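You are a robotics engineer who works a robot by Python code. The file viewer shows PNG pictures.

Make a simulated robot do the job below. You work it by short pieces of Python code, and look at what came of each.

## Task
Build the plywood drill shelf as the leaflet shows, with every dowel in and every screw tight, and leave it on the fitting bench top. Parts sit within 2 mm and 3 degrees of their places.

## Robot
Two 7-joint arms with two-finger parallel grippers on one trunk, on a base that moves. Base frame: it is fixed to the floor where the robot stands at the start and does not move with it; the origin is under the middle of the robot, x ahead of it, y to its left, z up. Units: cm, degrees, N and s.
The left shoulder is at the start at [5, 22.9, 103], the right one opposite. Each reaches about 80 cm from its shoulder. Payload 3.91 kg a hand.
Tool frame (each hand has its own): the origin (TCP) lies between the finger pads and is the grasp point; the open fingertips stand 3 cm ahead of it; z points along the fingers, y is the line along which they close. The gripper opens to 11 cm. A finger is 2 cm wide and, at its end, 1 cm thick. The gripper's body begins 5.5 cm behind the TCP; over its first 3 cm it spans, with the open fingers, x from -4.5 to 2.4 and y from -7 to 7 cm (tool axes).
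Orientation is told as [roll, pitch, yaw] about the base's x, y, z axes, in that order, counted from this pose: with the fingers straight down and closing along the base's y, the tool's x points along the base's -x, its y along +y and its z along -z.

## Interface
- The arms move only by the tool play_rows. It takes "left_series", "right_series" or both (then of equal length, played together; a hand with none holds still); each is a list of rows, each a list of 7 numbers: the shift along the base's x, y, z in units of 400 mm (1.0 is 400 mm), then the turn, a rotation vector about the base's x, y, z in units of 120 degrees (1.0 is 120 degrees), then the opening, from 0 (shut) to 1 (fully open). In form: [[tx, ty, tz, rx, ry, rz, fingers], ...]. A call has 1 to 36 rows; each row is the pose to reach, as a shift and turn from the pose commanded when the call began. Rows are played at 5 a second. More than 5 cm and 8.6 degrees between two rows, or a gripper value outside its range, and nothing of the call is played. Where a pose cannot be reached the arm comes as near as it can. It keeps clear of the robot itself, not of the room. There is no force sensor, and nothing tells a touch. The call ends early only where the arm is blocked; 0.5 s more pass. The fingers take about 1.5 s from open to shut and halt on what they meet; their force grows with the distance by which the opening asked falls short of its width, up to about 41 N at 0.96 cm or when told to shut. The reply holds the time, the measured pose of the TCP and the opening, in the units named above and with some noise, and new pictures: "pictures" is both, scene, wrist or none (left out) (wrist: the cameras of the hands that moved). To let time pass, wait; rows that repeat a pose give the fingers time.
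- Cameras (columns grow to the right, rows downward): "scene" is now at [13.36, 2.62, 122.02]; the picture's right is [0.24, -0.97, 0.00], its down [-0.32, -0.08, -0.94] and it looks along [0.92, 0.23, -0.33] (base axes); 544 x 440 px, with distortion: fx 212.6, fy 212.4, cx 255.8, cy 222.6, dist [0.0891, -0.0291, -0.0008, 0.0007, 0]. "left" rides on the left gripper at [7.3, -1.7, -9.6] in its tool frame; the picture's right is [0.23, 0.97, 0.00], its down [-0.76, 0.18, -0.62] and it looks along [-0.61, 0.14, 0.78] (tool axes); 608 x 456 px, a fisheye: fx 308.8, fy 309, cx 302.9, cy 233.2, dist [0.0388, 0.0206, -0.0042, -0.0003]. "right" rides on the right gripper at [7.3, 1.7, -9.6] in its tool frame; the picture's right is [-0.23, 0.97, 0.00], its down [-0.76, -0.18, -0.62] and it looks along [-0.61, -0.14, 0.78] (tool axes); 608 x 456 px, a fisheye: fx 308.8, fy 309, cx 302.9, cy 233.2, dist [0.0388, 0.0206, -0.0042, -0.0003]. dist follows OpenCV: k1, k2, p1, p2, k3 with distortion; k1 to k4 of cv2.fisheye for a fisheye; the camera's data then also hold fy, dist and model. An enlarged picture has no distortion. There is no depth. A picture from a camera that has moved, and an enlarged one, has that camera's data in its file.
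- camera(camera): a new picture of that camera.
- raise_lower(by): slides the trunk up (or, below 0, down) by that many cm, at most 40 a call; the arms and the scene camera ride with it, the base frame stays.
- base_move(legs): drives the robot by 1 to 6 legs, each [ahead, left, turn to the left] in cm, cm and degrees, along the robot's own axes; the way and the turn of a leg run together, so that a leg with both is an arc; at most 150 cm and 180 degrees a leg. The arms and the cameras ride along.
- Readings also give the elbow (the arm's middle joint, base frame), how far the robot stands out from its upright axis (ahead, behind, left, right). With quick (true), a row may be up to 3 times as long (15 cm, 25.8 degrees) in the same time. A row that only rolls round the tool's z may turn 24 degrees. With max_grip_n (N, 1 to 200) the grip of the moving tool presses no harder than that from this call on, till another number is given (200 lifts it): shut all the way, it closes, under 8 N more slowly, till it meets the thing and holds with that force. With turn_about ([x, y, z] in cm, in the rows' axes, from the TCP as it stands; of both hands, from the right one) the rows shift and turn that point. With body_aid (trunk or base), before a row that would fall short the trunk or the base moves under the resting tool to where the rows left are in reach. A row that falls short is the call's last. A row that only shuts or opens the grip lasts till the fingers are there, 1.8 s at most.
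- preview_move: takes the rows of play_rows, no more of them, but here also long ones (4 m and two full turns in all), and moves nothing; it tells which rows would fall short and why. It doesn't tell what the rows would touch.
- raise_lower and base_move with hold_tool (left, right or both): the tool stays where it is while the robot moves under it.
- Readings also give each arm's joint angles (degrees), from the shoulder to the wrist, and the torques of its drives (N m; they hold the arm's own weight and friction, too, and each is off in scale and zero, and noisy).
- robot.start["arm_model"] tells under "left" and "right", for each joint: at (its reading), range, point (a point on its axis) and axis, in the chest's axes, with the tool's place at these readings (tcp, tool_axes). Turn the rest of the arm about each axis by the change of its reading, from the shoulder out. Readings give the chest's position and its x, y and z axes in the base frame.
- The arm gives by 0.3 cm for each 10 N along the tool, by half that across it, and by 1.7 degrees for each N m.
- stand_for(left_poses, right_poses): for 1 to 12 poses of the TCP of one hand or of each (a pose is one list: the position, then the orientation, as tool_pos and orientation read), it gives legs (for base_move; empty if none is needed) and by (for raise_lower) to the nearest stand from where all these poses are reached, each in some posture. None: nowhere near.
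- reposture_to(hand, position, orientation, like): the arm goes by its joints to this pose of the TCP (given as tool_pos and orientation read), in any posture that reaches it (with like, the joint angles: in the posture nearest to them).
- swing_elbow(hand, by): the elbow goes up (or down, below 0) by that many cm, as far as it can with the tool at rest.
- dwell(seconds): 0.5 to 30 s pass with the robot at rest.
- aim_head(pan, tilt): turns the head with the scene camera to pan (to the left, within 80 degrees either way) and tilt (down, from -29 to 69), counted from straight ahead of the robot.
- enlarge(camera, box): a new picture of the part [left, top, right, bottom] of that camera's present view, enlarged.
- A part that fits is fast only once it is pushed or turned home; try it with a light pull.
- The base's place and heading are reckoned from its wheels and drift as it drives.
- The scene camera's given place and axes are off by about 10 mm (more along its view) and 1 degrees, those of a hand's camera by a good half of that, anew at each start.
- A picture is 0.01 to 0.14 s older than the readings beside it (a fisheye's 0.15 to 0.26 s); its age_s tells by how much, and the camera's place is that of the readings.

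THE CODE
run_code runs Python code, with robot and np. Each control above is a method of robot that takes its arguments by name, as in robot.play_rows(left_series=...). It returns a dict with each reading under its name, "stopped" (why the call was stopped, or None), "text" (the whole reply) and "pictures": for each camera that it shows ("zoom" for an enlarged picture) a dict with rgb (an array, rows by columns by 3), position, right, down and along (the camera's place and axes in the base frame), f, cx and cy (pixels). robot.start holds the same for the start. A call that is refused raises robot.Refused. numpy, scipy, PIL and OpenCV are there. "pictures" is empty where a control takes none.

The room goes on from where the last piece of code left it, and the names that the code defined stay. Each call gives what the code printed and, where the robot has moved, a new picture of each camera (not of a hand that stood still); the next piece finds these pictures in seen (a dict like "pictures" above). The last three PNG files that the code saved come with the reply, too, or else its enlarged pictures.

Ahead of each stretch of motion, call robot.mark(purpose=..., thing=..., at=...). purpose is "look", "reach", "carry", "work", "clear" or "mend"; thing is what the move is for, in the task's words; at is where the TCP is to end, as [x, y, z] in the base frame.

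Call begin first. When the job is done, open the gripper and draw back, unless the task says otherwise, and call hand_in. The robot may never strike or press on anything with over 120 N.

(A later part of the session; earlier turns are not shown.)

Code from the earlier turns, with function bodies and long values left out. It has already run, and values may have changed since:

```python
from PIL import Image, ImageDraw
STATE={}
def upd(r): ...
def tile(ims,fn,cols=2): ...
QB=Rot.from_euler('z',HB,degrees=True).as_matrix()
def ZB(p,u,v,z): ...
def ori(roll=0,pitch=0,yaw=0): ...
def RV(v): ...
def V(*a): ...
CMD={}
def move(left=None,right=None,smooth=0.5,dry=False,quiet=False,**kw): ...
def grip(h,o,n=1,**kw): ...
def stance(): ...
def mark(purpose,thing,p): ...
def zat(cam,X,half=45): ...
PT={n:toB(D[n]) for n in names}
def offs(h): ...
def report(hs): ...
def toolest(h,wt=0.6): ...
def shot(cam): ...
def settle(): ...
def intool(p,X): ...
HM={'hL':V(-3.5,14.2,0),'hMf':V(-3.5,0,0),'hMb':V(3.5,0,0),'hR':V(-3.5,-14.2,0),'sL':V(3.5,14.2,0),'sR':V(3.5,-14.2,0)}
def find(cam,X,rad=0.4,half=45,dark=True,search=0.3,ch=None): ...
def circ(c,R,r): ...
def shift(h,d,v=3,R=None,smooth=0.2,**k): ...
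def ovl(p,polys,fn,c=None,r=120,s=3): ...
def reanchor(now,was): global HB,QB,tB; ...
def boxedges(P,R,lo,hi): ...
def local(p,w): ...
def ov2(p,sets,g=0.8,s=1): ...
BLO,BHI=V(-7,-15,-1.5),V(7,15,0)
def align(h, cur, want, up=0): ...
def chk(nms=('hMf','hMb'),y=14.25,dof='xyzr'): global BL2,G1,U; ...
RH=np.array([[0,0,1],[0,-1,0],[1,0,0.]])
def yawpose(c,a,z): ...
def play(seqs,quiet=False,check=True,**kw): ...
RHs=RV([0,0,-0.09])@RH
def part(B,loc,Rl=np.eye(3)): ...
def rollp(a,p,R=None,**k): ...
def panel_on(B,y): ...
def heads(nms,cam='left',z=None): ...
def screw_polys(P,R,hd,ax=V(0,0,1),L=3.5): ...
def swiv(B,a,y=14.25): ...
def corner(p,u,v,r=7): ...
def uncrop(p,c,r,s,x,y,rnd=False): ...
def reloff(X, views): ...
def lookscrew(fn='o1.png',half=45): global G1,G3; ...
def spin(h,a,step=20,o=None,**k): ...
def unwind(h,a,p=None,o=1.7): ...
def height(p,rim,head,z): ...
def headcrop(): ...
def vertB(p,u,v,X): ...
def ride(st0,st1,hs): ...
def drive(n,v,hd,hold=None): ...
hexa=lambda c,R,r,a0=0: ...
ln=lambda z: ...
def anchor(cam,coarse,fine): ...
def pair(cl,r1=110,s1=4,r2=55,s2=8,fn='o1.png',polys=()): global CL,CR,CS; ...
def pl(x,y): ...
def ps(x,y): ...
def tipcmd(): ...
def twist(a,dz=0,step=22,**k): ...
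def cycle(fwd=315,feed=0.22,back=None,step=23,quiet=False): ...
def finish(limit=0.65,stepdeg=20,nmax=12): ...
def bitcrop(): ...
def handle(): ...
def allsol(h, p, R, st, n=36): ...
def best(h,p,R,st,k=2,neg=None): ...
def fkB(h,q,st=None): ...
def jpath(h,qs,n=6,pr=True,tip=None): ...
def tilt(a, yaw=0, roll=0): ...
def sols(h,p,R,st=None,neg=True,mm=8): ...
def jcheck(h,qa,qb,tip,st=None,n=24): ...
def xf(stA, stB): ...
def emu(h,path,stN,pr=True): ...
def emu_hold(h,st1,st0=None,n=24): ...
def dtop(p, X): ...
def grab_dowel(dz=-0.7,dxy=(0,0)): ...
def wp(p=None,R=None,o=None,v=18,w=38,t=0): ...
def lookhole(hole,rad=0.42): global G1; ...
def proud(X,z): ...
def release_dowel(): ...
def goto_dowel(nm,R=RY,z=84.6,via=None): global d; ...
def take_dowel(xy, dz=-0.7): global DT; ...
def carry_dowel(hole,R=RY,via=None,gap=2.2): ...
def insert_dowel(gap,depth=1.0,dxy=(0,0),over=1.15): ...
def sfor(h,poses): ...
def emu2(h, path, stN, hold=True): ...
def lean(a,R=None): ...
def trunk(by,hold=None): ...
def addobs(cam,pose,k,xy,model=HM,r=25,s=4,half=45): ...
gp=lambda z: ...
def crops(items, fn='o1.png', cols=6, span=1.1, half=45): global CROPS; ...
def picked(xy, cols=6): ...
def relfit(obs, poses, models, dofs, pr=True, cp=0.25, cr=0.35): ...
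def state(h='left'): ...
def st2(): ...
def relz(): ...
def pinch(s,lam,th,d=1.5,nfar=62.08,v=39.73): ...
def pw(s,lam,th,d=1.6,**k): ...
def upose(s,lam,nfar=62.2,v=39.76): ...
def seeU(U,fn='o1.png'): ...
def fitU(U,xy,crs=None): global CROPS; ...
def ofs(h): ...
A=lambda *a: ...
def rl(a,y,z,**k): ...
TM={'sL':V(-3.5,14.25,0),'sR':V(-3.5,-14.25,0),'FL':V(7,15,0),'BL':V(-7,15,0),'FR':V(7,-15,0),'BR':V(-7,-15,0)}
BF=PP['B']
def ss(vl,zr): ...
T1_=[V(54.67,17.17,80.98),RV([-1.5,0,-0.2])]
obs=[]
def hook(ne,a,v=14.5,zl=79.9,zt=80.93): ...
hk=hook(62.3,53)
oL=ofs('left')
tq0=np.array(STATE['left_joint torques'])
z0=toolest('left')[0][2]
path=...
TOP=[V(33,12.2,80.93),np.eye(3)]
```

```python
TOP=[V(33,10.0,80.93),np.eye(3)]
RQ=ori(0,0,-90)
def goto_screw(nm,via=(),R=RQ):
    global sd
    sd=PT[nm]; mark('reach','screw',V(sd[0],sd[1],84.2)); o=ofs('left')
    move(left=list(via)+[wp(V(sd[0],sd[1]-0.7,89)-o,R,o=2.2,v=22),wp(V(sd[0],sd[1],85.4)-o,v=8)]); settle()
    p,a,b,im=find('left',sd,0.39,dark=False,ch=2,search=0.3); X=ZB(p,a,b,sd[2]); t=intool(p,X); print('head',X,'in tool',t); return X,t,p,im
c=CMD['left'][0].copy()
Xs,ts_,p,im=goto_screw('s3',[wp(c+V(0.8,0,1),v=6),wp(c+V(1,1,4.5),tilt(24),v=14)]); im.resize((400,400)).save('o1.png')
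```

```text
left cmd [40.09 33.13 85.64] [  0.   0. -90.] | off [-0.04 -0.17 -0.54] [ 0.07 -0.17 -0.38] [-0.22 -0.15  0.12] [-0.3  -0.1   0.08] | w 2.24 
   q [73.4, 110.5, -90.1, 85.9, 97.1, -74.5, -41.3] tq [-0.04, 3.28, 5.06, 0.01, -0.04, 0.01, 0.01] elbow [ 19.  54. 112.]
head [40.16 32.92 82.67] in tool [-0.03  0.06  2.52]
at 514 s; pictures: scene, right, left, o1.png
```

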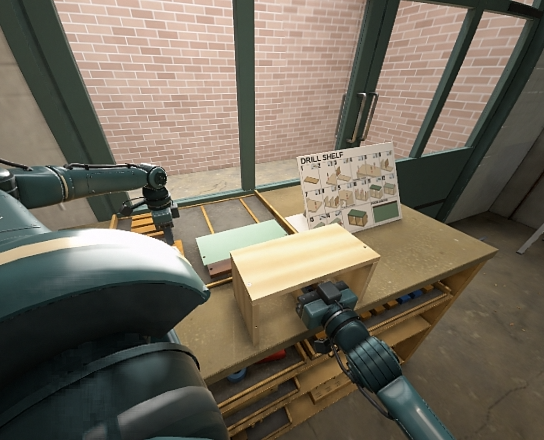

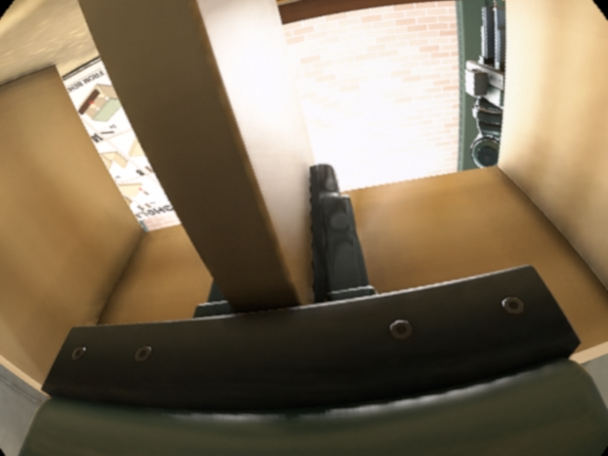

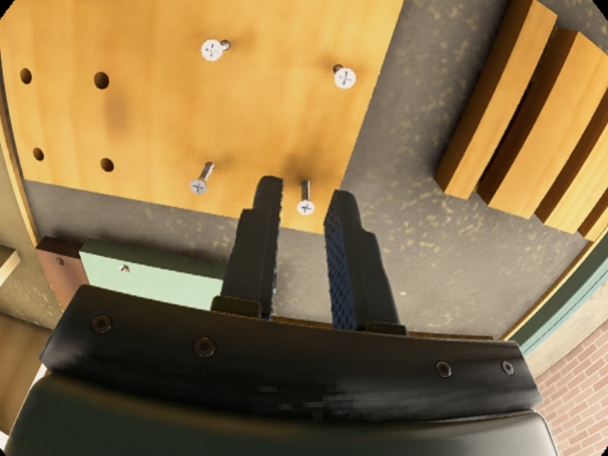

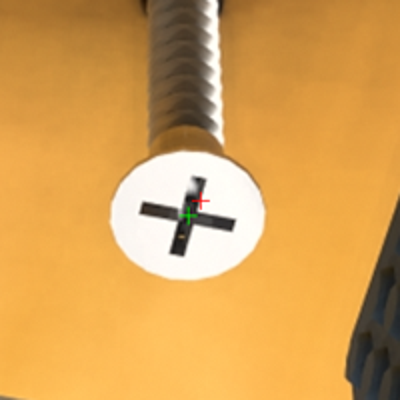

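```python
def take_screw(X,t,p):
    global HD
    e=p['tool'][1]@V(t[0],t[1],0); shift('left',[e[0],e[1],-(t[2]-1.45)],v=3,quiet=True); grip('left',0,max_grip_n=200,quiet=True); settle()
    HD=intool(shot('left'),X); print('w',STATE['left_width'],'head in tool',HD); HD=V(0,0,1.45)
def carry_screw(hole,via,R=RQ,gap=0.9):
    o=ofs('left'); hov=hole+V(0,0,gap+3.5)-R@HD-o; c=CMD['left'][0].copy(); mark('carry','screw',hov-V(0,0,gap+1.6))
    move(left=[wp(c+V(0,0,1.8),v=5),wp(c+V(-0.5,-0.5,6),v=16)]+list(via)+[wp(hov+V(1,1.5,2),R,v=22),wp(hov,v=8)]); settle()
def look_screw(hole,cams=('left','scene')):
    P,R=toolest('left'); tip=[P+R@(HD+V(0,0,3.5)),np.eye(3)]; M0={'o':V(0,0,0)}
    crops([(c_,t_,ps_,M0,'o') for c_ in cams for t_,ps_ in(('tip',tip),('hole',[hole,np.eye(3)]))],'o1.png',span=0.8); return tip[0]
take_screw(Xs,ts_,p)
hole=BF[0]+BF[1]@HM['uR']; print(hole)
carry_screw(hole,[wp(V(27,17,101),v=22)]); tip=look_screw(hole)
p=zat('left',tip+V(0,0,1.5),45); ovl(p,screw_polys(*p['tool'],HD),'o2.png',tip+V(0,0,1.5),200,1)
```

```text
w 0.63 head in tool [-0.01 -0.03  1.43]
[ 4.41 -9.12 93.4 ]
left cmd [ 4.38 -8.95 99.72] [  0.   0. -90.] | off [ 0.14 -0.22 -0.56] [ 0.06 -0.22 -0.47] [-0.15  0.11  0.13] [-0.1  -0.    0.18] | w 0.63 
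   q [92.6, 38.0, -78.0, 82.9, 90.4, -103.6, 29.5] tq [16.05, -0.71, 5.04, 0.85, -0.02, 0.07, 0.08] elbow [ 17.  17. 111.]
at 521 s; pictures: scene, right, left, o1.png, o2.png
```

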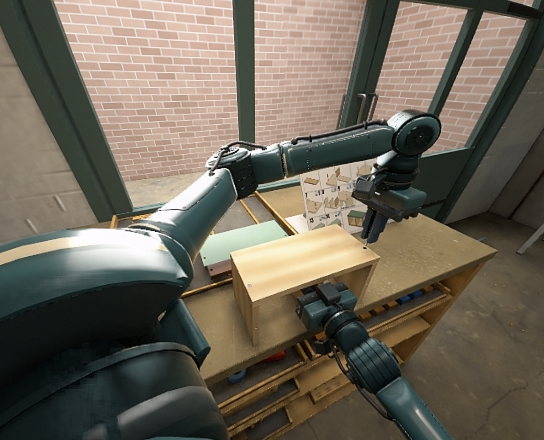

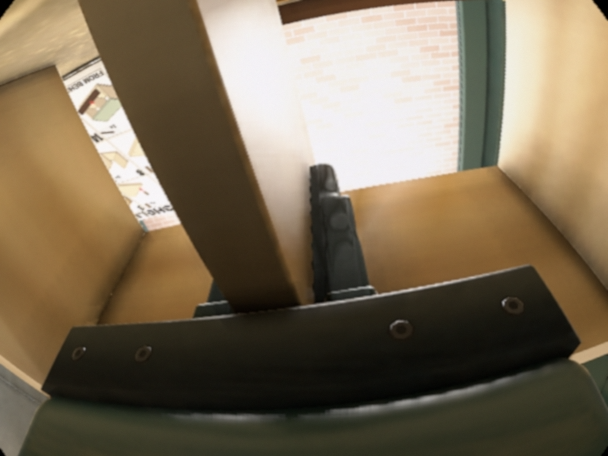

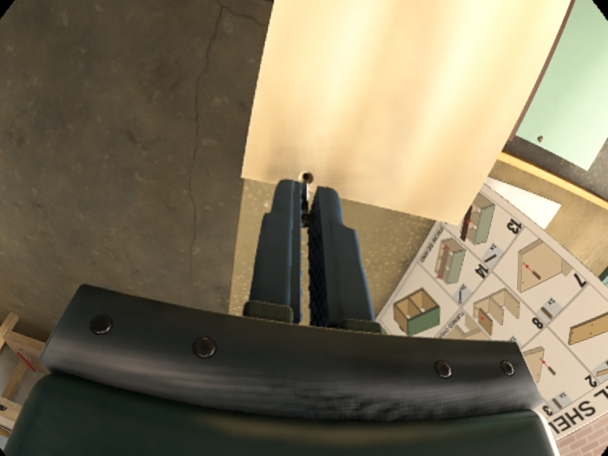

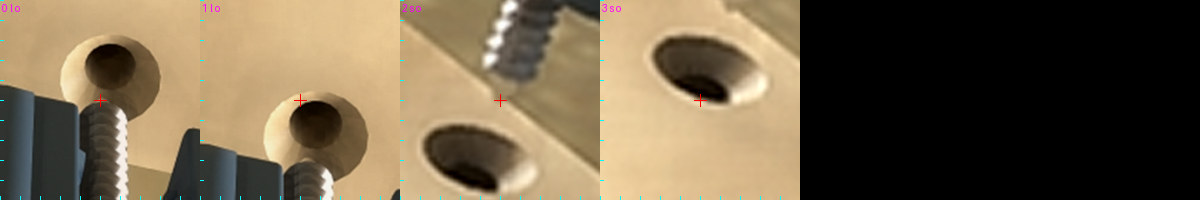

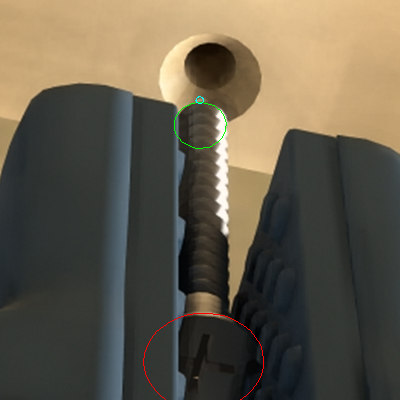

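```python
M0={'o':V(0,0,0)}
def rel_tip(xy,tip,hole):
    ob=picked(xy); P=relfit(ob,{'tip':[tip,np.eye(3)],'hole':[hole,np.eye(3)]},{'tip':M0,'hole':M0},{'tip':'xyz','hole':'xyz'},cp=0.2,cr=0.3); d_=P['hole'][0]-P['tip'][0]; print('hole minus tip',d_); return d_
d_=rel_tip({0:(104,101),1:(316,137),2:(503,92),3:(709,70)},tip,hole); print(offs('right'),stance())
```

```text
tip [ 4.48 -9.15 94.32] [0. 0. 0.]
hole [ 4.62 -9.39 93.44] [0. 0. 0.]
{'left': array([ 0.  ,  0.01, -0.01, -0.01,  0.01, -0.  ]), 'scene': array([-0.  , -0.01,  0.01, -0.01, -0.01, -0.01])}
[('lo', (-0.1, 0.1)), ('lo', (0.1, -0.1)), ('so', (-0.1, 0.0)), ('so', (0.1, -0.0))]
hole minus tip [ 0.14 -0.24 -0.88]
(array([-0.07, -0.23,  0.22]), array([-0.04, -0.52, -0.37]), array([ 0.2 , -0.28,  0.25]), array([-0.07, -0.5 , -0.11])) [-30.19  35.72 109.62 -74.13]
at 521 s; pictures: none, as the robot has not moved
```

```python
def feed_screw(d_,thick=1.5,more=0.35):
    global tq0,z0
    tq0=np.array(STATE['left_joint torques']); z0=toolest('left')[0][2]; c=CMD['left'][0].copy(); e=V(d_[0],d_[1],0)
    mark('work','screw',c+d_-V(0,0,thick+0.4))
    move(left=[wp(c+e+V(0,0,d_[2]+0.45),v=2.5),wp(c+e+V(0,0,d_[2]-thick-more),v=2.5)],smooth=0.2,quiet=True); settle(); return state()
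F=feed_screw(d_)
p=zat('left',hole+V(0,0,0.8),45); tile([p,zat('scene',hole+V(0.14,-0.24,0.5),14)],'o1.png')
```

```text
F [-1.   1.7 -2.7] M [-0.03 -0.15  0.03] hand down 2.55 off [ 0.04 -0.09 -0.31] [-0.3  0.1  0.1] w 0.63
at 523 s; pictures: scene, right, left, o1.png
```

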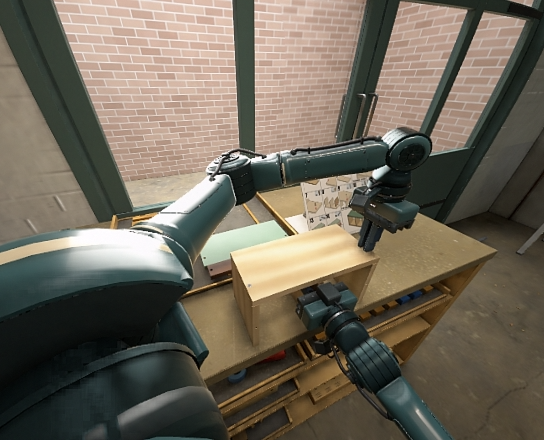

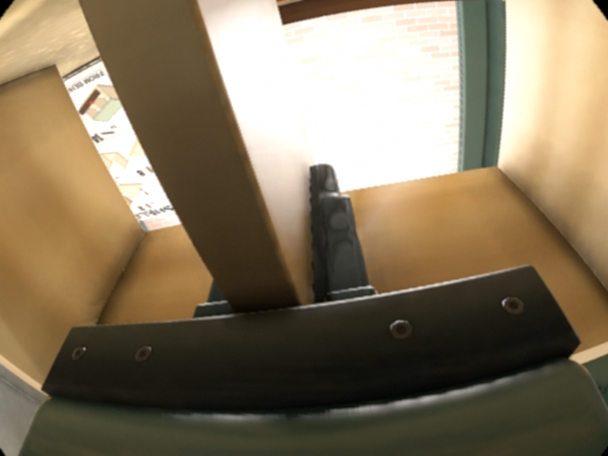

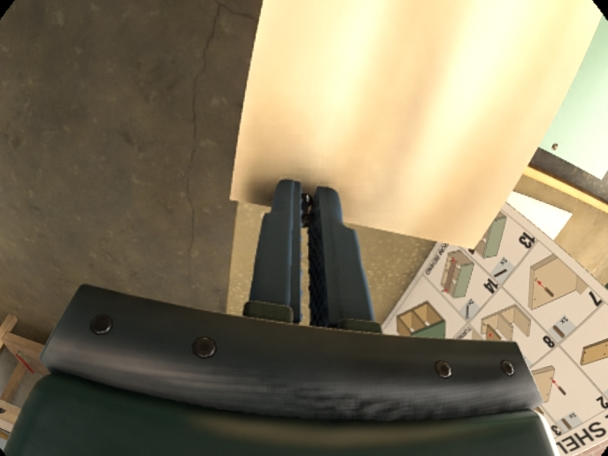

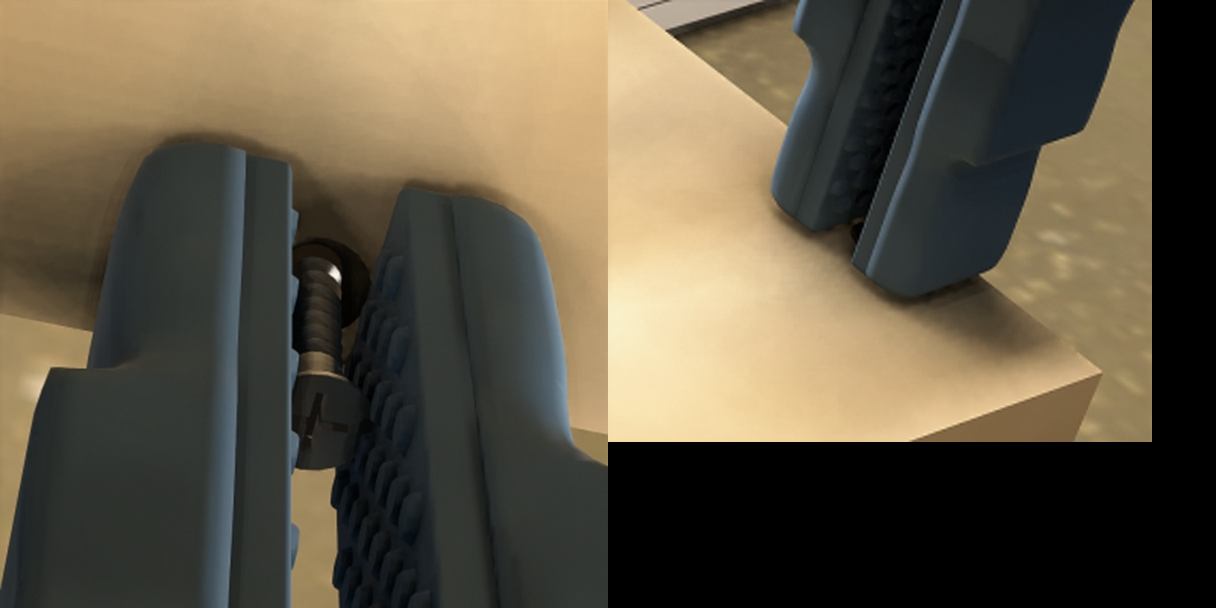

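```python
def start_screw(a=180,dz=-0.36):
    c=CMD['left']; n=int(np.ceil(a/21)); seq=[[c[0]+V(0,0,dz*min(1,0.45+0.55*(i+1)/n)),RV([0,0,-a*(i+1)/n])@c[1],0] for i in range(n)]
    rows=[[float(x) for x in list(QB@(p-c[0])/40)+[0,0,-a*(i+1)/n/120,0]] for i,(p,R,o) in enumerate(seq)]
    r=upd(robot.play_rows(left_series=rows)); CMD['left']=seq[-1]
    if r['stopped']: print(r['text']); raise RuntimeError
    print('tq7',r['left_joint torques'][6],'q7',r['left_joint angles'][6]); settle(); state()
start_screw()
p=zat('left',hole+V(0.14,-0.24,0.8),45); tile([p,zat('scene',hole+V(0.14,-0.24,0.5),14)],'o1.png')
```

```text
tq7 -0.07 q7 -150.6
F [-0.6  1.8 -4.9] M [ 0.07 -0.15 -0.04] hand down 2.67 off [ 0.08 -0.09 -0.07] [ 0.1 -0.   0.4] w 0.63
at 526 s; pictures: scene, left, o1.png
```

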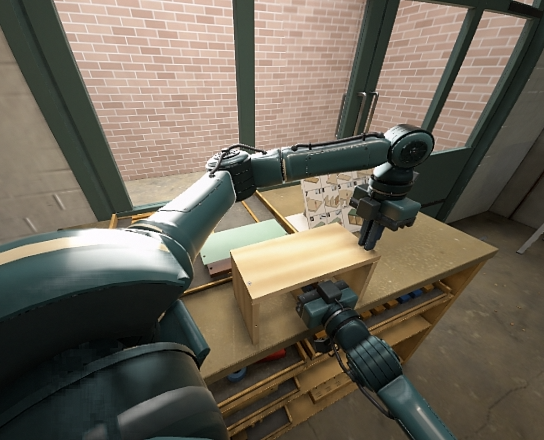

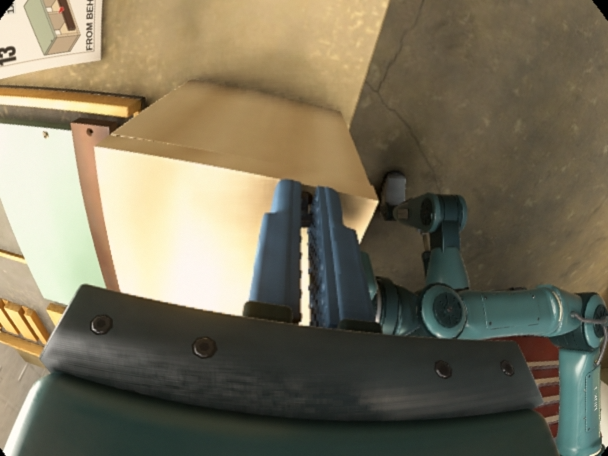

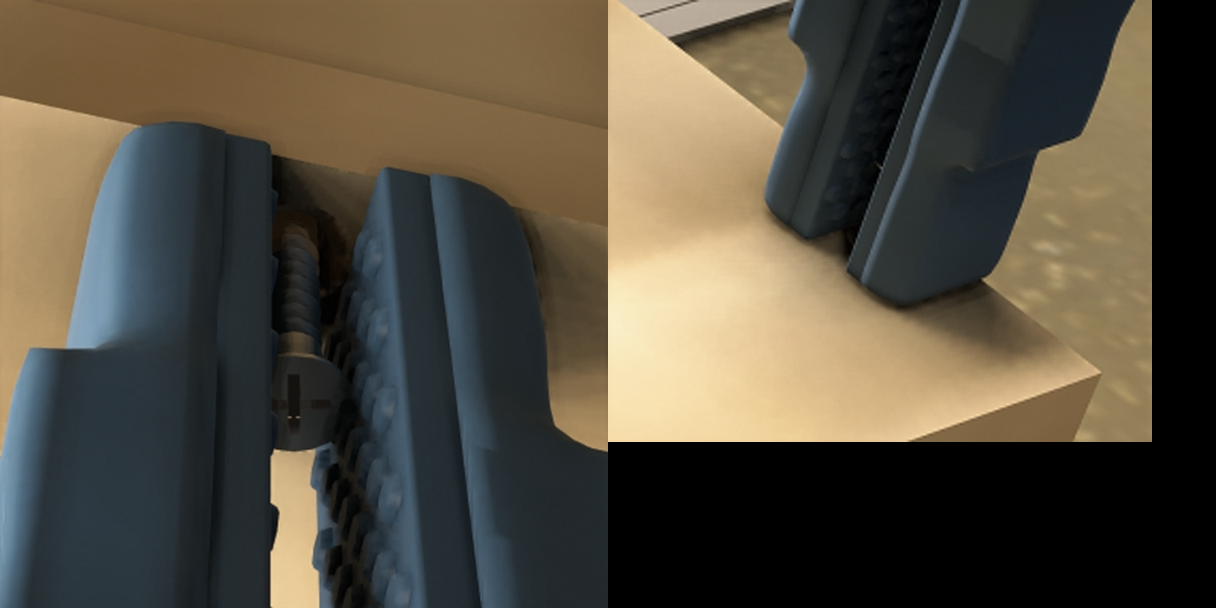

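```python
mark('clear','screw',V(6,-7,105))
cL=CMD['left'][0].copy(); cR=CMD['right'][0].copy()
play({'left':[[cL+V(0,0,0.25),CMD['left'][1],1.2],[cL+V(0,0,0.3),CMD['left'][1],2.4]],'right':[[cR+V(0,0,0.15),CMD['right'][1],2.8],[cR+V(0,0,0.15),CMD['right'][1],4.5]]},quiet=True,check=False)
pathR=[wp(V(-3.2,cR[1],87.85),v=12),rollp(-100,V(-4.6,cR[1],86.5),w=42),rollp(-20,V(-4.8,cR[1],85),w=42),wp(V(-4.8,cR[1],84.5),RHs,w=42)]
pathL=[wp(cL+V(0,0,4.5)),wp(V(8,-6,103),ori(0,0,115),o=5.5),wp(),wp()]
move(left=pathL,right=pathR,dry=True)
move(left=pathL,right=pathR); settle()
HM['uRh']=V(3.5,-14.25,-1.5-1.6)
crops([('scene','B',BF,HM,k) for k in('uL','uR','uRh','uFL','uBL','uBR')])
```

```text
29 rows: every row is in reach
left cmd [  8.  -6. 103.] [  0.   0. 115.] | off [ 0.15 -0.07 -0.6 ] [ 0.2  -0.08 -0.52] [-0.12  0.03 -0.08] [ 0.    0.   -0.02] | w 5.55 
   q [99.7, 45.1, -82.0, 86.1, 96.0, -105.3, -128.7] tq [15.04, -1.39, 4.79, 0.15, 0.05, 0.08, 0.05] elbow [ 19.  21. 113.]
right cmd [-4.8  5.2 84.5] [-179.9   90.     0. ] | off [ 0.08 -0.06 -0.3 ] [ 0.16 -0.34 -0.12] [0.22 0.08 0.07] [ 0.17  0.1  -0.03] | w 4.47 
   q [11.1, 6.0, -48.5, 101.3, -106.5, 27.2, -57.8] tq [8.02, -2.39, 2.85, 7.28, 0.39, -0.52, 0.12] elbow [-51.  17.  79.]
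at 534 s; pictures: scene, right, left, o1.png
```

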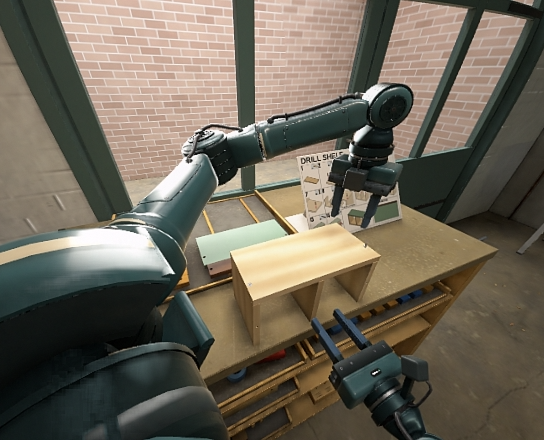

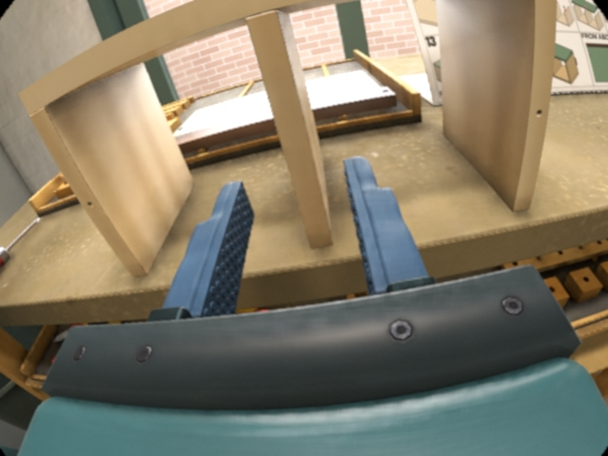

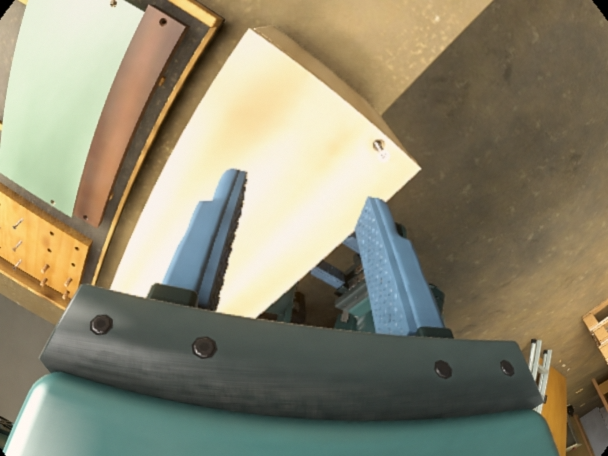

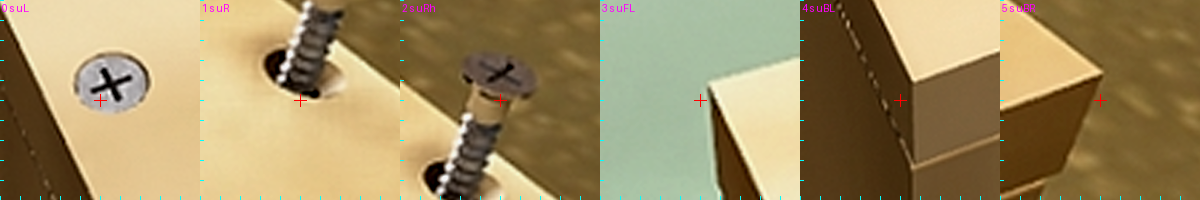

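```python
ob=picked({0:(111,83),1:(304,74),3:(708,84),4:(913,83),5:(1103,74)})
BF=relfit(ob,{'B':BF},{'B':HM},{'B':'xyr'},cp=0.01,cr=0.01)['B']; BF0=[BF[0].copy(),BF[1].copy()]
vT=BF[0][1]
def flipback(n_,v0,v1):
    f=lambda a,y,z,**k: rollp(a,V(n_,y,z),w=32,**k)
    # grip is 5.5 over the bench; the board is 10 above it at the start
    return [f(0,v0,86,v=8),f(20,v0,90.7),f(50,v0,95.7),f(90,(v0+v1)/2,97.3),f(125,v1,98.4),f(160,v1,95),f(178,v1,90.2),f(179.99,v1,88.9,v=5)]
for stN in(V(-30.5,26.5,119,-28),V(-30.5,28,119,-30),V(-30.5,26.5,119,-35)):
    print(stN); emu2('right',[wp(V(6.6,vT,83.4))]+flipback(6.6,vT,vT),stN)
    S_=stN[:3]+RV([0,0,stN[3]])@V(5,22.9,0); print('  screw',np.linalg.norm(V(4.6,-9.4,128.5)-S_),'far screw',np.linalg.norm(V(40.2,39,103.2)-S_))
    path=[wp(V(24,50,98),tilt(65),v=25),wp(V(8,49.3,87),RH,v=25),wp(V(3.8,49.3,84),RH),wp(V(3.8,49.3,79.4),RH),wp(V(3.8,49.3,86.5)),wp(V(16,40,99),tilt(50)),wp(V(10,10,112),ori(0,0,180)),wp(V(4.6,-9.4,109),ori(0,0,-90))]
    emu('left',path,stN)
```

```text
B [ 8.17  4.91 91.9 ] [-180.      0.    179.94]
{'scene': array([-0.  ,  0.  ,  0.01, -0.01, -0.01, -0.  ])}
[('suL', (0.4, -0.1)), ('suR', (-0.6, 0.6)), ('suFL', (0.5, 0.2)), ('suBL', (0.2, -0.3)), ('suBR', (-0.6, 0.5))]
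[-30.5  26.5 119.  -28. ]
36 right hand would fall short: row 32 (row 32: the arm would meet the robot's body; short by 0.8 cm and 6.0 degrees; another posture of the arm reaches the last pose; with body_aid the robot looks for a
  screw 58.12978668542957 far screw 57.98763154062044
47 36 left hand would fall short: row 17, 18, 19, 20, 21, 22, 23, 24, 25, 26, 27, 28, 29, 30, 31, 32, 33, 34, 35, 36 (row 17: joint 4 at its end (1 is at the shoulder); short by 2.1 cm and 4.0 degrees; another posture of the arm reaches the last pose; with body_aid 
[-30.5  28.  119.  -30. ]
36 every row is in reach
  screw 58.814091151033715 far screw 57.49718637548974
47 36 left hand would fall short: row 17, 18, 19, 20, 21, 22, 23, 24, 25, 26, 27, 28, 29, 30, 31, 32, 33, 34, 35, 36 (row 17: joint 4 at its end (1 is at the shoulder); short by 2.1 cm and 4.0 degrees; another posture of the arm reaches the last pose; with body_aid 
[-30.5  26.5 119.  -35. ]
36 right hand would fall short: row 32 (row 32: the arm would meet the robot's body; short by 0.4 cm and 3.0 degrees; another posture of the arm reaches the last pose; with body_aid the robot looks for a
  screw 55.60431510697861 far screw 55.85791885118213
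48 36 left hand would fall short: row 18, 19, 20, 21, 22, 23, 24, 25, 26, 27, 28, 29, 30, 31, 32, 33, 34, 35, 36 (row 18: joint 4 at its end (1 is at the shoulder); short by 7.1 cm and 14.0 degrees; another posture of the arm reaches the last pose; with body_aid the
at 534 s; pictures: scene
```

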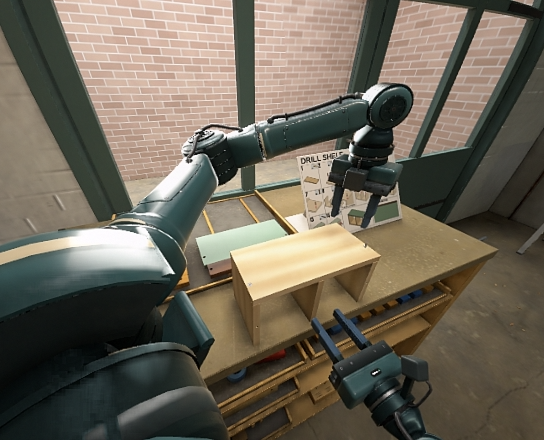

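```python
def flipback(n_,v0,v1,vm=-1.5):
    f=lambda a,y,z,**k: rollp(a,V(n_,y,z),w=32,**k)
    return [f(0,v0,86,v=8),f(20,(v0+vm)/2,90.7),f(50,vm,95.7),f(90,vm,97.3),f(125,vm,98.4),f(160,(vm+v1)/2,95),f(178,v1,90.2),f(179.99,v1,88.9,v=5)]
for stN in(V(-30.5,26,119,-30),V(-30.5,26,122,-30),V(-30.5,26,122,-26)):
    print(stN); emu2('right',[wp(V(6.6,vT,83.4))]+flipback(6.6,vT,vT)+[wp(V(6.6,vT,87.9)),wp(V(-3,vT,88))],stN)
    path=[wp(V(24,50,98),tilt(65),v=25),wp(V(8,49.3,87),RH,v=25),wp(V(3.8,49.3,84),RH),wp(V(3.8,49.3,79.4),RH),wp(V(3.8,49.3,86.5)),wp(V(20,49,90),tilt(80)),wp(V(30,38,101),tilt(35)),wp(V(18,12,113),ori(0,0,-160)),wp(V(4.6,-9.4,111),ori(0,0,-90))]
    emu('left',path,stN)
```

```text
[-30.5  26.  119.  -30. ]
36 right hand would fall short: row 13 (row 13: the arm would meet the robot's body; short by 1.4 cm and 3.0 degrees; another posture of the arm reaches the last pose; with body_aid the robot looks for a
49 36 every row is in reach
[-30.5  26.  122.  -30. ]
36 right hand would fall short: row 8, 9, 10, 32 (row 8: the arm would meet the robot's body; short by 2.4 cm and 5.0 degrees; another posture of the arm reaches the last pose; with body_aid the robot lo
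49 36 every row is in reach
[-30.5  26.  122.  -26. ]
36 right hand would fall short: row 8, 9, 10, 11, 32 (row 8: the arm would meet the robot's body; short by 3.1 cm and 6.0 degrees; another posture of the arm reaches the last pose; with body_aid the robo
49 36 every row is in reach
at 534 s; pictures: scene
```

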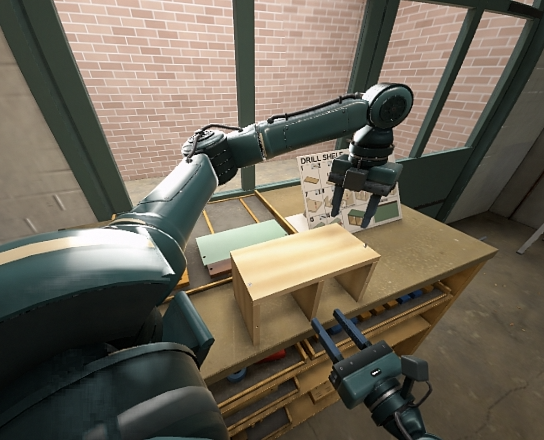

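```python
mark('reach','divider',V(6.6,vT,83.4))
r=upd(robot.swing_elbow(hand='right',by=16)); print(r['stopped']); report(['right'])
for stN in(V(-30.5,26,119,-30),V(-30.5,27,119,-30),V(-30.5,27,121,-30)):
    print(stN); emu2('right',[wp(V(6.6,vT,83.4))]+flipback(6.6,vT,vT+1)+[wp(V(6.6,vT+1,87.9)),wp(V(-3,vT+1,88))],stN)
```

```text
None
right cmd [-4.8  5.2 84.5] [-179.9   90.     0. ] | off [ 0.05 -0.04 -0.3 ] [ 0.15 -0.33 -0.13] [0.16 0.07 0.07] [0.16 0.12 0.07] | w 4.47 
   q [33.7, 18.1, -75.2, 101.3, -148.3, 3.0, 5.6] tq [11.19, -0.29, 5.68, 6.11, 0.17, -1.04, 0.04] elbow [-54.   6.  84.]
[-30.5  26.  119.  -30. ]
36 right hand would fall short: row 31 (row 31: the arm would meet the robot's body; short by 2.5 cm and 10.0 degrees; another posture of the arm reaches the last pose; with body_aid the robot looks for 
[-30.5  27.  119.  -30. ]
36 right hand would fall short: row 31 (row 31: the arm would meet the robot's body; short by 0.7 cm and 3.0 degrees; another posture of the arm reaches the last pose; with body_aid the robot looks for a
[-30.5  27.  121.  -30. ]
36 right hand would fall short: row 8, 9, 10, 17, 28, 31, 32, 33, 34, 35, 36 (row 8: the arm would meet the robot's body; short by 1.1 cm and 2.0 degrees; another posture of the arm reaches the last pose
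at 536 s; pictures: scene
```

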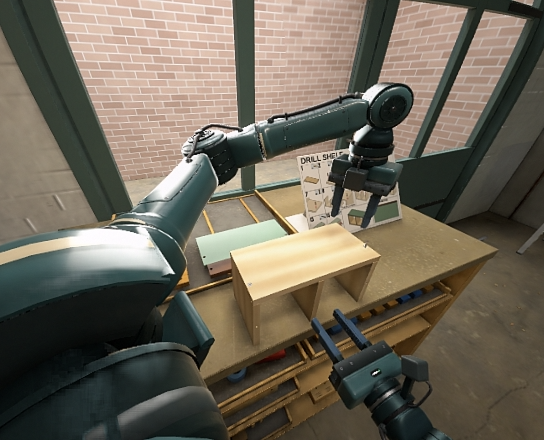

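```python
pathD=[wp(V(24,50,98),tilt(65),v=25),wp(V(8,49.3,87),RH,v=25),wp(V(3.8,49.3,84),RH),wp(V(3.8,49.3,79.4),RH),wp(V(3.8,49.3,86.5)),wp(V(20,49,90),tilt(80)),wp(V(32,38,101),tilt(35)),wp(V(19,12,113),ori(0,0,-160)),wp(V(4.6,-9.4,111),ori(0,0,-90))]
for stN in(V(-30.5,28,119,-30),V(-30.5,28,119,-35),V(-30.5,29,119,-35),V(-31.5,28,119,-35),V(-30.5,28,117,-35)):
    S_=stN[:3]+RV([0,0,stN[3]])@V(5,22.9,0); print(stN,'screw %.1f dowel %.1f'%(np.linalg.norm(V(4.6,-9.4,128.5)-S_),np.linalg.norm(V(11.8,-9.3,118)-S_)))
    emu2('right',[wp(V(6.6,vT,83.4))]+flipback(6.6,vT,vT)+[wp(V(6.6,vT,87.9)),wp(V(-3,vT,88))],stN); emu('left',pathD,stN)
```

```text
[-30.5  28.  119.  -30. ] screw 58.8 dowel 60.7
36 every row is in reach
50 36 every row is in reach
[-30.5  28.  119.  -35. ] screw 57.0 dowel 58.8
36 right hand would fall short: row 29, 31, 32 (row 29: the arm would meet the robot's body; short by 0.8 cm and 6.0 degrees; another posture of the arm reaches the last pose; with body_aid the robot loo
50 36 every row is in reach
[-30.5  29.  119.  -35. ] screw 57.9 dowel 59.7
36 every row is in reach
50 36 every row is in reach
[-31.5  28.  119.  -35. ] screw 57.3 dowel 59.2
36 right hand would fall short: row 32 (row 32: the arm would meet the robot's body; short by 0.9 cm and 3.0 degrees; another posture of the arm reaches the last pose; with body_aid the robot looks for a
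50 36 every row is in reach
[-30.5  28.  117.  -35. ] screw 57.4 dowel 58.8
36 right hand would fall short: row 29, 31, 32, 33, 34 (row 29: the arm would meet the robot's body; short by 1.7 cm and 13.0 degrees; another posture of the arm reaches the last pose; with body_aid the 
50 36 left hand would fall short: row 8 (row 8: joint 4 at its end (1 is at the shoulder); short by 4.1 cm and 9.0 degrees; another posture of the arm reaches the last pose; with body_aid the robot looks for a place from which the rows are in reach)
at 536 s; pictures: scene
```

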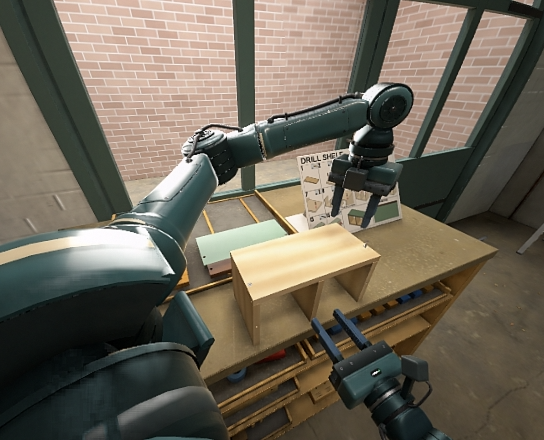

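```python
mark('reach','red screwdriver',V(3.8,49.3,79.4))
drive(-30.6,28.3,-33,hold='right')
trunk(9.3,'right')
upd(robot.aim_head(pan=22,tilt=42)); settle()
p=shot('scene'); ov2(p,[(boxedges(*BF,BLO,BHI),'cyan'),([circ(PT[k],np.eye(3),0.4) for k in ('s0','s1','s2','s4')],'red')],s=2).save('o1.png')
```

```text
stopped: None t 542.2 [-30.56  28.24 109.14 -33.28]
left cmd [ 25.8   21.91 102.49] [ -0.1   0.1 155.7] | off [ 0.01 -0.01 -0.17] [-0.01  0.01  0.17] [0. 0. 0.] [-0.07  0.3   0.05] | w 5.55 
   q [99.8, 45.1, -82.0, 86.0, 96.0, -105.3, -128.7] tq [15.04, -1.13, 4.61, 0.11, -0.01, 0.05, 0.01] elbow [ 17.  49. 113.]
right cmd [-4.84  4.97 84.25] [  10.1   90.  -170.1] | off [-0.05  0.04 -0.02] [ 0.05 -0.04  0.02] [0. 0. 0.] [ 0.09 -0.09  0.19] | w 4.47 
   q [-27.6, 17.2, -26.0, 130.6, -164.9, 8.7, -13.2] tq [2.39, 2.08, 1.39, 7.28, 0.11, -1.04, 0.08] elbow [-54.   6.  82.]
stopped: None [-30.52  28.3  118.35 -33.29]
left cmd [ 25.8   21.91 111.79] [ -0.1   0.1 155.7] | off [ 0.06 -0.06  0.09] [ 0.04 -0.21  0.11] [-0.07  0.15  0.05] [-0.11  0.21  0.05] | w 5.55 
   q [99.9, 44.9, -81.6, 85.8, 96.0, -105.7, -128.7] tq [14.85, -1.35, 4.71, 0.52, -0.02, 0.08, 0.08] elbow [ 16.  49. 123.]
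right cmd [-4.84  4.97 84.28] [  16.5   90.  -163.8] | off [-0.05  0.04 -0.02] [ 0.05 -0.04  0.02] [0. 0. 0.] [ 0.01 -0.04  0.29] | w 4.47 
   q [-24.5, 20.1, -30.3, 112.7, -162.7, -8.6, -13.7] tq [2.07, 1.82, 1.65, 7.29, 0.03, -1.03, 0.08] elbow [-53.   4.  91.]
at 547 s; pictures: scene, right, left, o1.png
```

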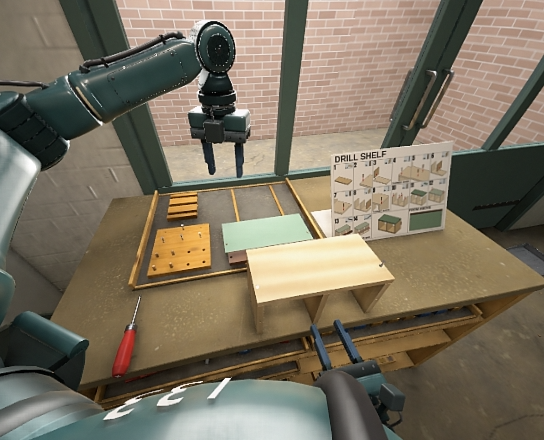

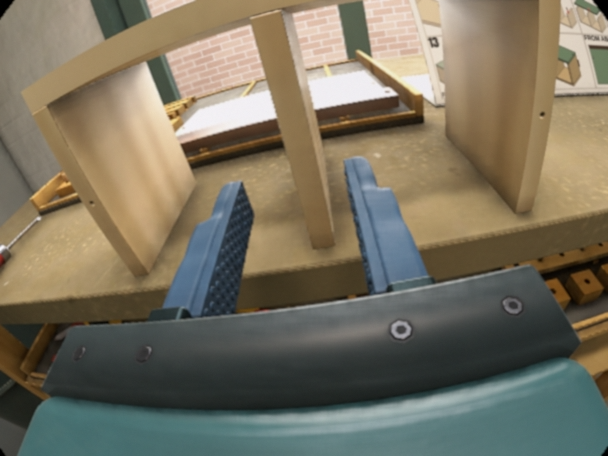

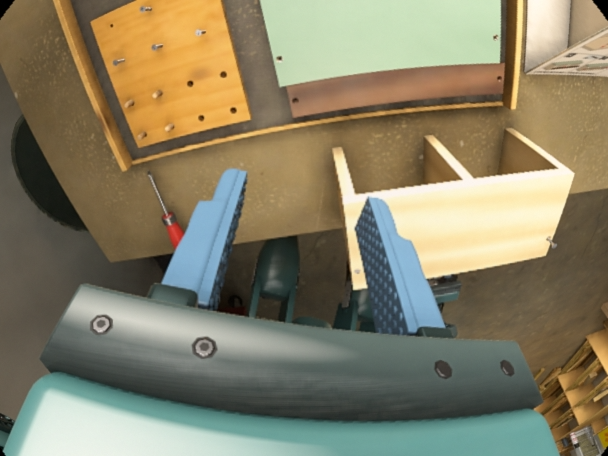

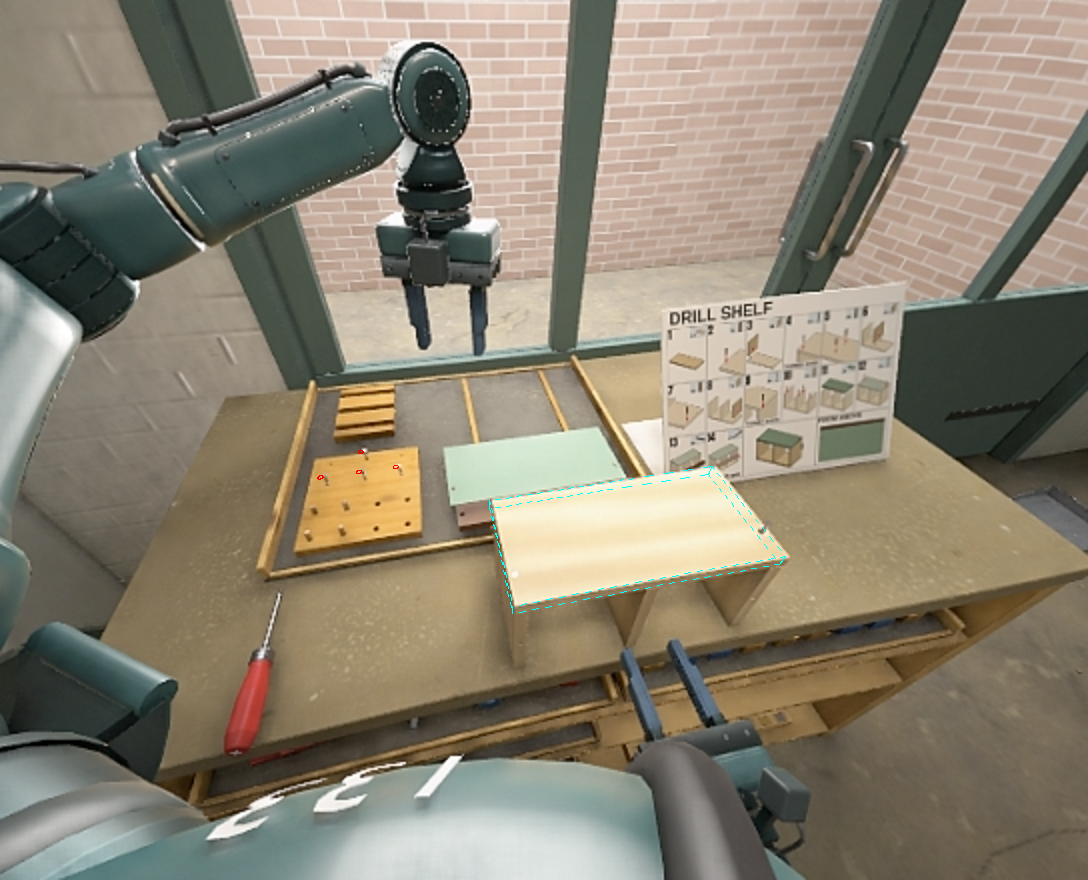

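```python
SM_={k:PT[k]-V(37,39,82.67) for k in PT if k[0]=='s' and k[1].isdigit()}; SP=[V(37,39,82.67),np.eye(3)]
DM={'tip':V(19.45,0,0),'butt':V(0,0,0)}; DRV=[V(-1.7,49.3,79.3),RV([0,1.5,0])]
it=[(c_,'S',SP,SM_,k) for c_ in('scene','left') for k in('s0','s2','s4')]+[('scene','B',BF,HM,k) for k in('uL','uFL','uBL','uBR','uFR','uRh')]+[('left','B',BF,HM,k) for k in('uL','uFR','uRh')]+[('scene','D',DRV,DM,'tip'),('scene','D',DRV,DM,'butt'),('left','D',DRV,DM,'tip')]
crops(it,span=1.3)
```

```text
at 547 s; pictures: o1.png
```

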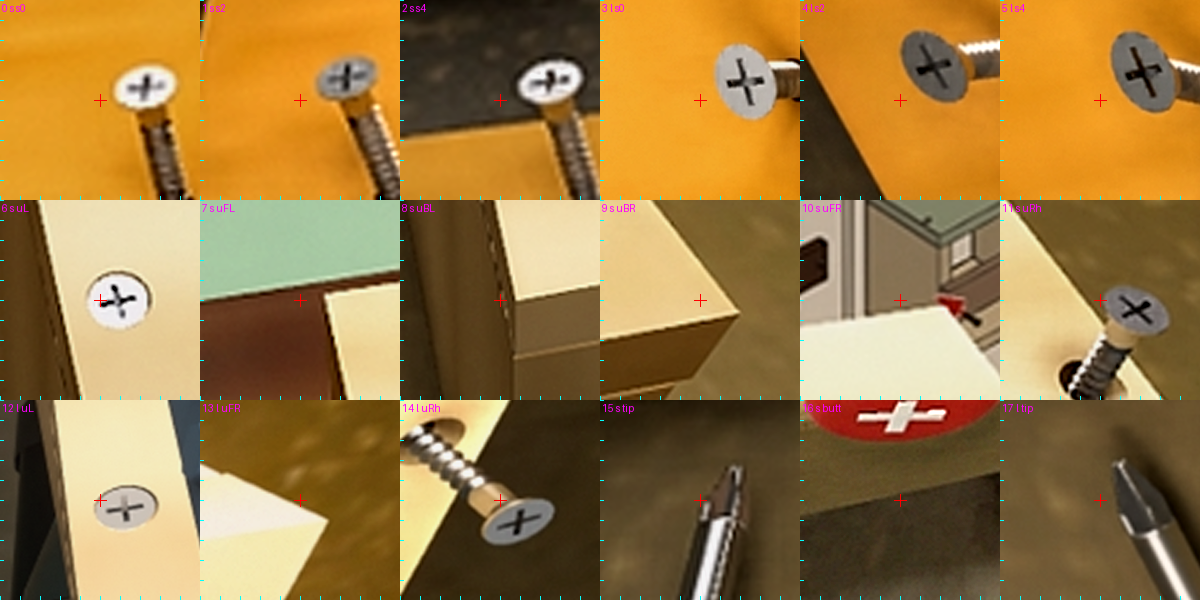

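```python
ob=picked({0:(146,87),1:(346,77),2:(550,81),3:(746,82),4:(934,67),5:(1143,72),6:(119,301),7:(324,295),8:(515,302),9:(740,313),10:(948,307),11:(1136,310),12:(126,507),13:(329,520),14:(518,521),15:(737,465),16:(902,416),17:(1119,459)})
ref=V(20,20,85); CM={k:PT[k]-ref for k in SM_}; CM.update({k:BF[0]+BF[1]@HM[k]-ref for k in HM})
o2=[(o[0],o[1],'A' if o[2]!='D' else 'D',*o[3:]) for o in ob]
PP=relfit(o2,{'A':[ref,np.eye(3)],'D':DRV},{'A':CM,'D':DM},{'A':'xyr','D':'xyzbr'},cp=0.12,cr=0.2)
Rz=PP['A'][1]; back=lambda X: ref+Rz.T@(X-PP['A'][0])
tipD=back(PP['D'][0]+PP['D'][1]@DM['tip']); butD=back(PP['D'][0]); print(tipD,butD)
reanchor(PP['A'],[ref,np.eye(3)])
Image.fromarray(zat('scene',V(8,49,79),55)['rgb']).save('o1.png')
```

```text
A [19.91 19.62 85.  ] [ 0.    0.   -0.69]
D [-1.15 48.95 80.6 ] [0.   5.61 0.01]
{'left': array([ 0.05, -0.06,  0.03, -0.05,  0.03,  0.08]), 'scene': array([-0.05,  0.06,  0.07, -0.17, -0.06,  0.08])}
[('ss0', (-0.3, -0.3)), ('ss2', (0.1, 0.3)), ('ss4', (-0.1, 0.1)), ('ls0', (-0.1, -0.2)), ('ls2', (0.2, 0.4)), ('ls4', (0.0, -0.1)), ('suL', (-0.1, -0.3)), ('suFL', (0.3, -0.0)), ('suBL', (0.0, -0.3)), ('suBR', (-0.1, 0.3)), ('suFR', (-0.4, -0.0)), ('suRh', (0.5, 0.3)), ('luL', (0.0, -0.5)), ('luFR', (-0.2, 0.4)), ('luRh', (0.3, 0.0)), ('stip', (0.2, 0.1)), ('sbutt', (0.0, 0.0)), ('ltip', (-0.2, 0.1))]
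[17.95 49.32 78.7 ] [-1.41 49.08 80.6 ]
stance [-30.54  28.08 118.35 -32.59]
at 547 s; pictures: o1.png
```

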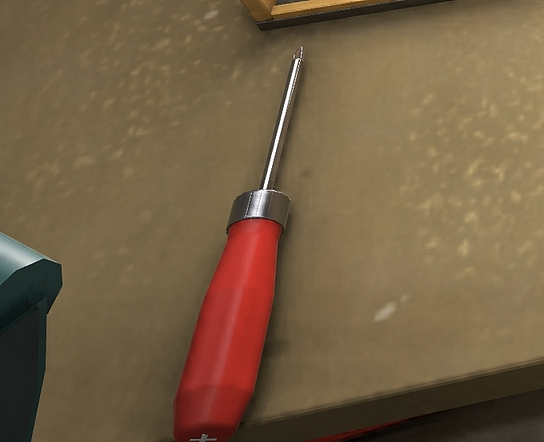

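```python
mark('reach','divider',V(6.6,vT,83.4))
r=upd(robot.swing_elbow(hand='right',by=11)); print(r['stopped']); report(['right'])
RG_=tilt(86.5); oR=ofs('right'); gD=V(BF[0][0]-1.72,BF[0][1],83.5)
pathL=[wp(V(29,46,99),tilt(45),v=24),wp(V(14,49.3,90),tilt(80),v=22),wp(V(3.6,49.35,87),RG_,v=18),wp(V(3.3,49.35,83.2),v=8)]
pathR=[wp(V(-1,gD[1],83.8)-oR,RHs),wp(gD-oR),wp(),wp()]
move(left=pathL,right=pathR,dry=True)
```

```text
None
right cmd [-4.57  5.06 84.28] [  16.5   90.  -163.1] | off [-0.02  0.   -0.01] [ 0.07 -0.08  0.03] [-0.04 -0.07 -0.07] [ 0.01 -0.04 -0.11] | w 4.47 
   q [36.7, 42.2, -108.2, 112.3, -77.6, -63.0, -61.9] tq [7.57, 3.78, 4.6, 5.61, -0.66, -0.45, 0.04] elbow [-37. -18.  99.]
20 rows: every row is in reach
at 550 s; pictures: scene, right
```

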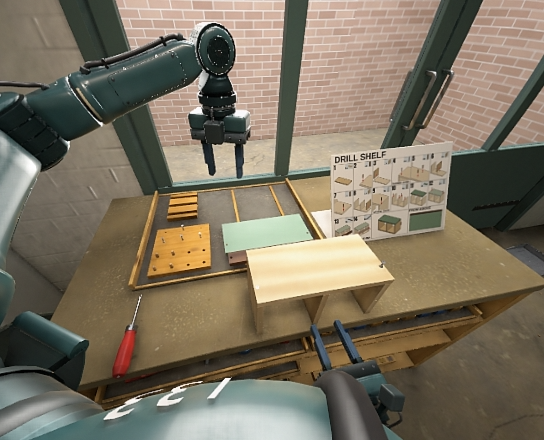

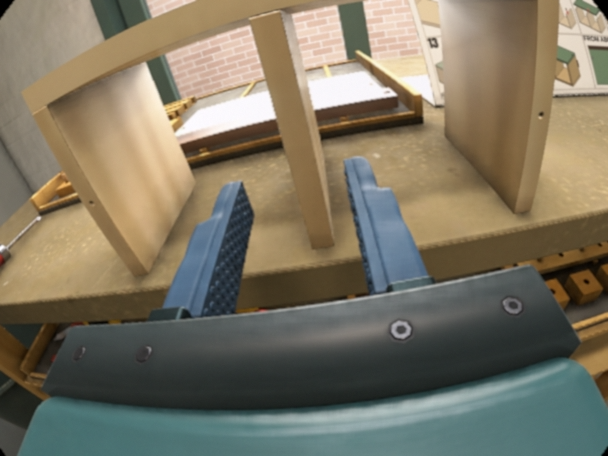

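```python
mark('reach','red screwdriver',V(4.2,49.35,79.5))
move(left=pathL,right=pathR); settle()
U=panel_on(BF,0); G2=shot('right'); print('divider in right',local(G2,U)[0])
DRV=[V(-1.1,49.4,79.7),RV([0,3.3,0])]; DM={'tip':V(19.05,0,0),'butt':V(0,0,0),'col':V(11,0,0)}
def drv_polys(D): 
    Rc=D[1]@np.array([[0,0,1],[0,1,0],[-1,0,0]]).T.T
    Rc=np.stack([D[1][:,1],D[1][:,2],D[1][:,0]],1)
    return [circ(D[0]+D[1][:,0]*s,Rc,r) for s,r in((0,1.1),(1.5,1.45),(6,1.45),(10,1.1),(11.3,1.1),(18.3,0.25))]+[np.linspace(D[0],D[0]+D[1]@DM['tip'],20)]
G1=zat('left',V(8,49.3,79.3),110); G3=zat('scene',V(7,49.3,79.3),60)
tile([ov2(G1,[(drv_polys(DRV),'cyan')]),ov2(G3,[(drv_polys(DRV),'cyan')])],'o1.png')
crops([('left','D',DRV,DM,'tip'),('scene','D',DRV,DM,'tip'),('scene','D',DRV,DM,'butt')],'o2.png')
```

```text
left cmd [ 3.3  49.35 83.2 ] [ -0.   86.5 180. ] | off [-0.05 -0.03  0.07] [ 0.08 -0.05  0.22] [-0.28  0.13 -0.02] [-0.29  0.19 -0.12] | w 5.55 
   q [-20.3, 62.4, -73.7, 119.3, -76.5, -111.3, -50.3] tq [-2.65, 6.63, 0.78, 3.35, -0.7, -0.82, -0.03] elbow [ -4.  70. 103.]
right cmd [ 6.43  4.94 83.49] [-179.9   90.     0. ] | off [-0.08  0.02  0.14] [ 0.09 -0.06  0.13] [-0.04  0.02  0.04] [-0.    0.    0.16] | w 4.47 
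   q [42.3, 29.0, -102.2, 96.3, -68.6, -55.4, -59.5] tq [10.94, 1.82, 5.54, 4.75, -0.67, -0.56, 0.08] elbow [-30. -15.  97.]
divider in right [-5.67  0.03  1.74]
at 556 s; pictures: scene, right, left, o1.png, o2.png
```

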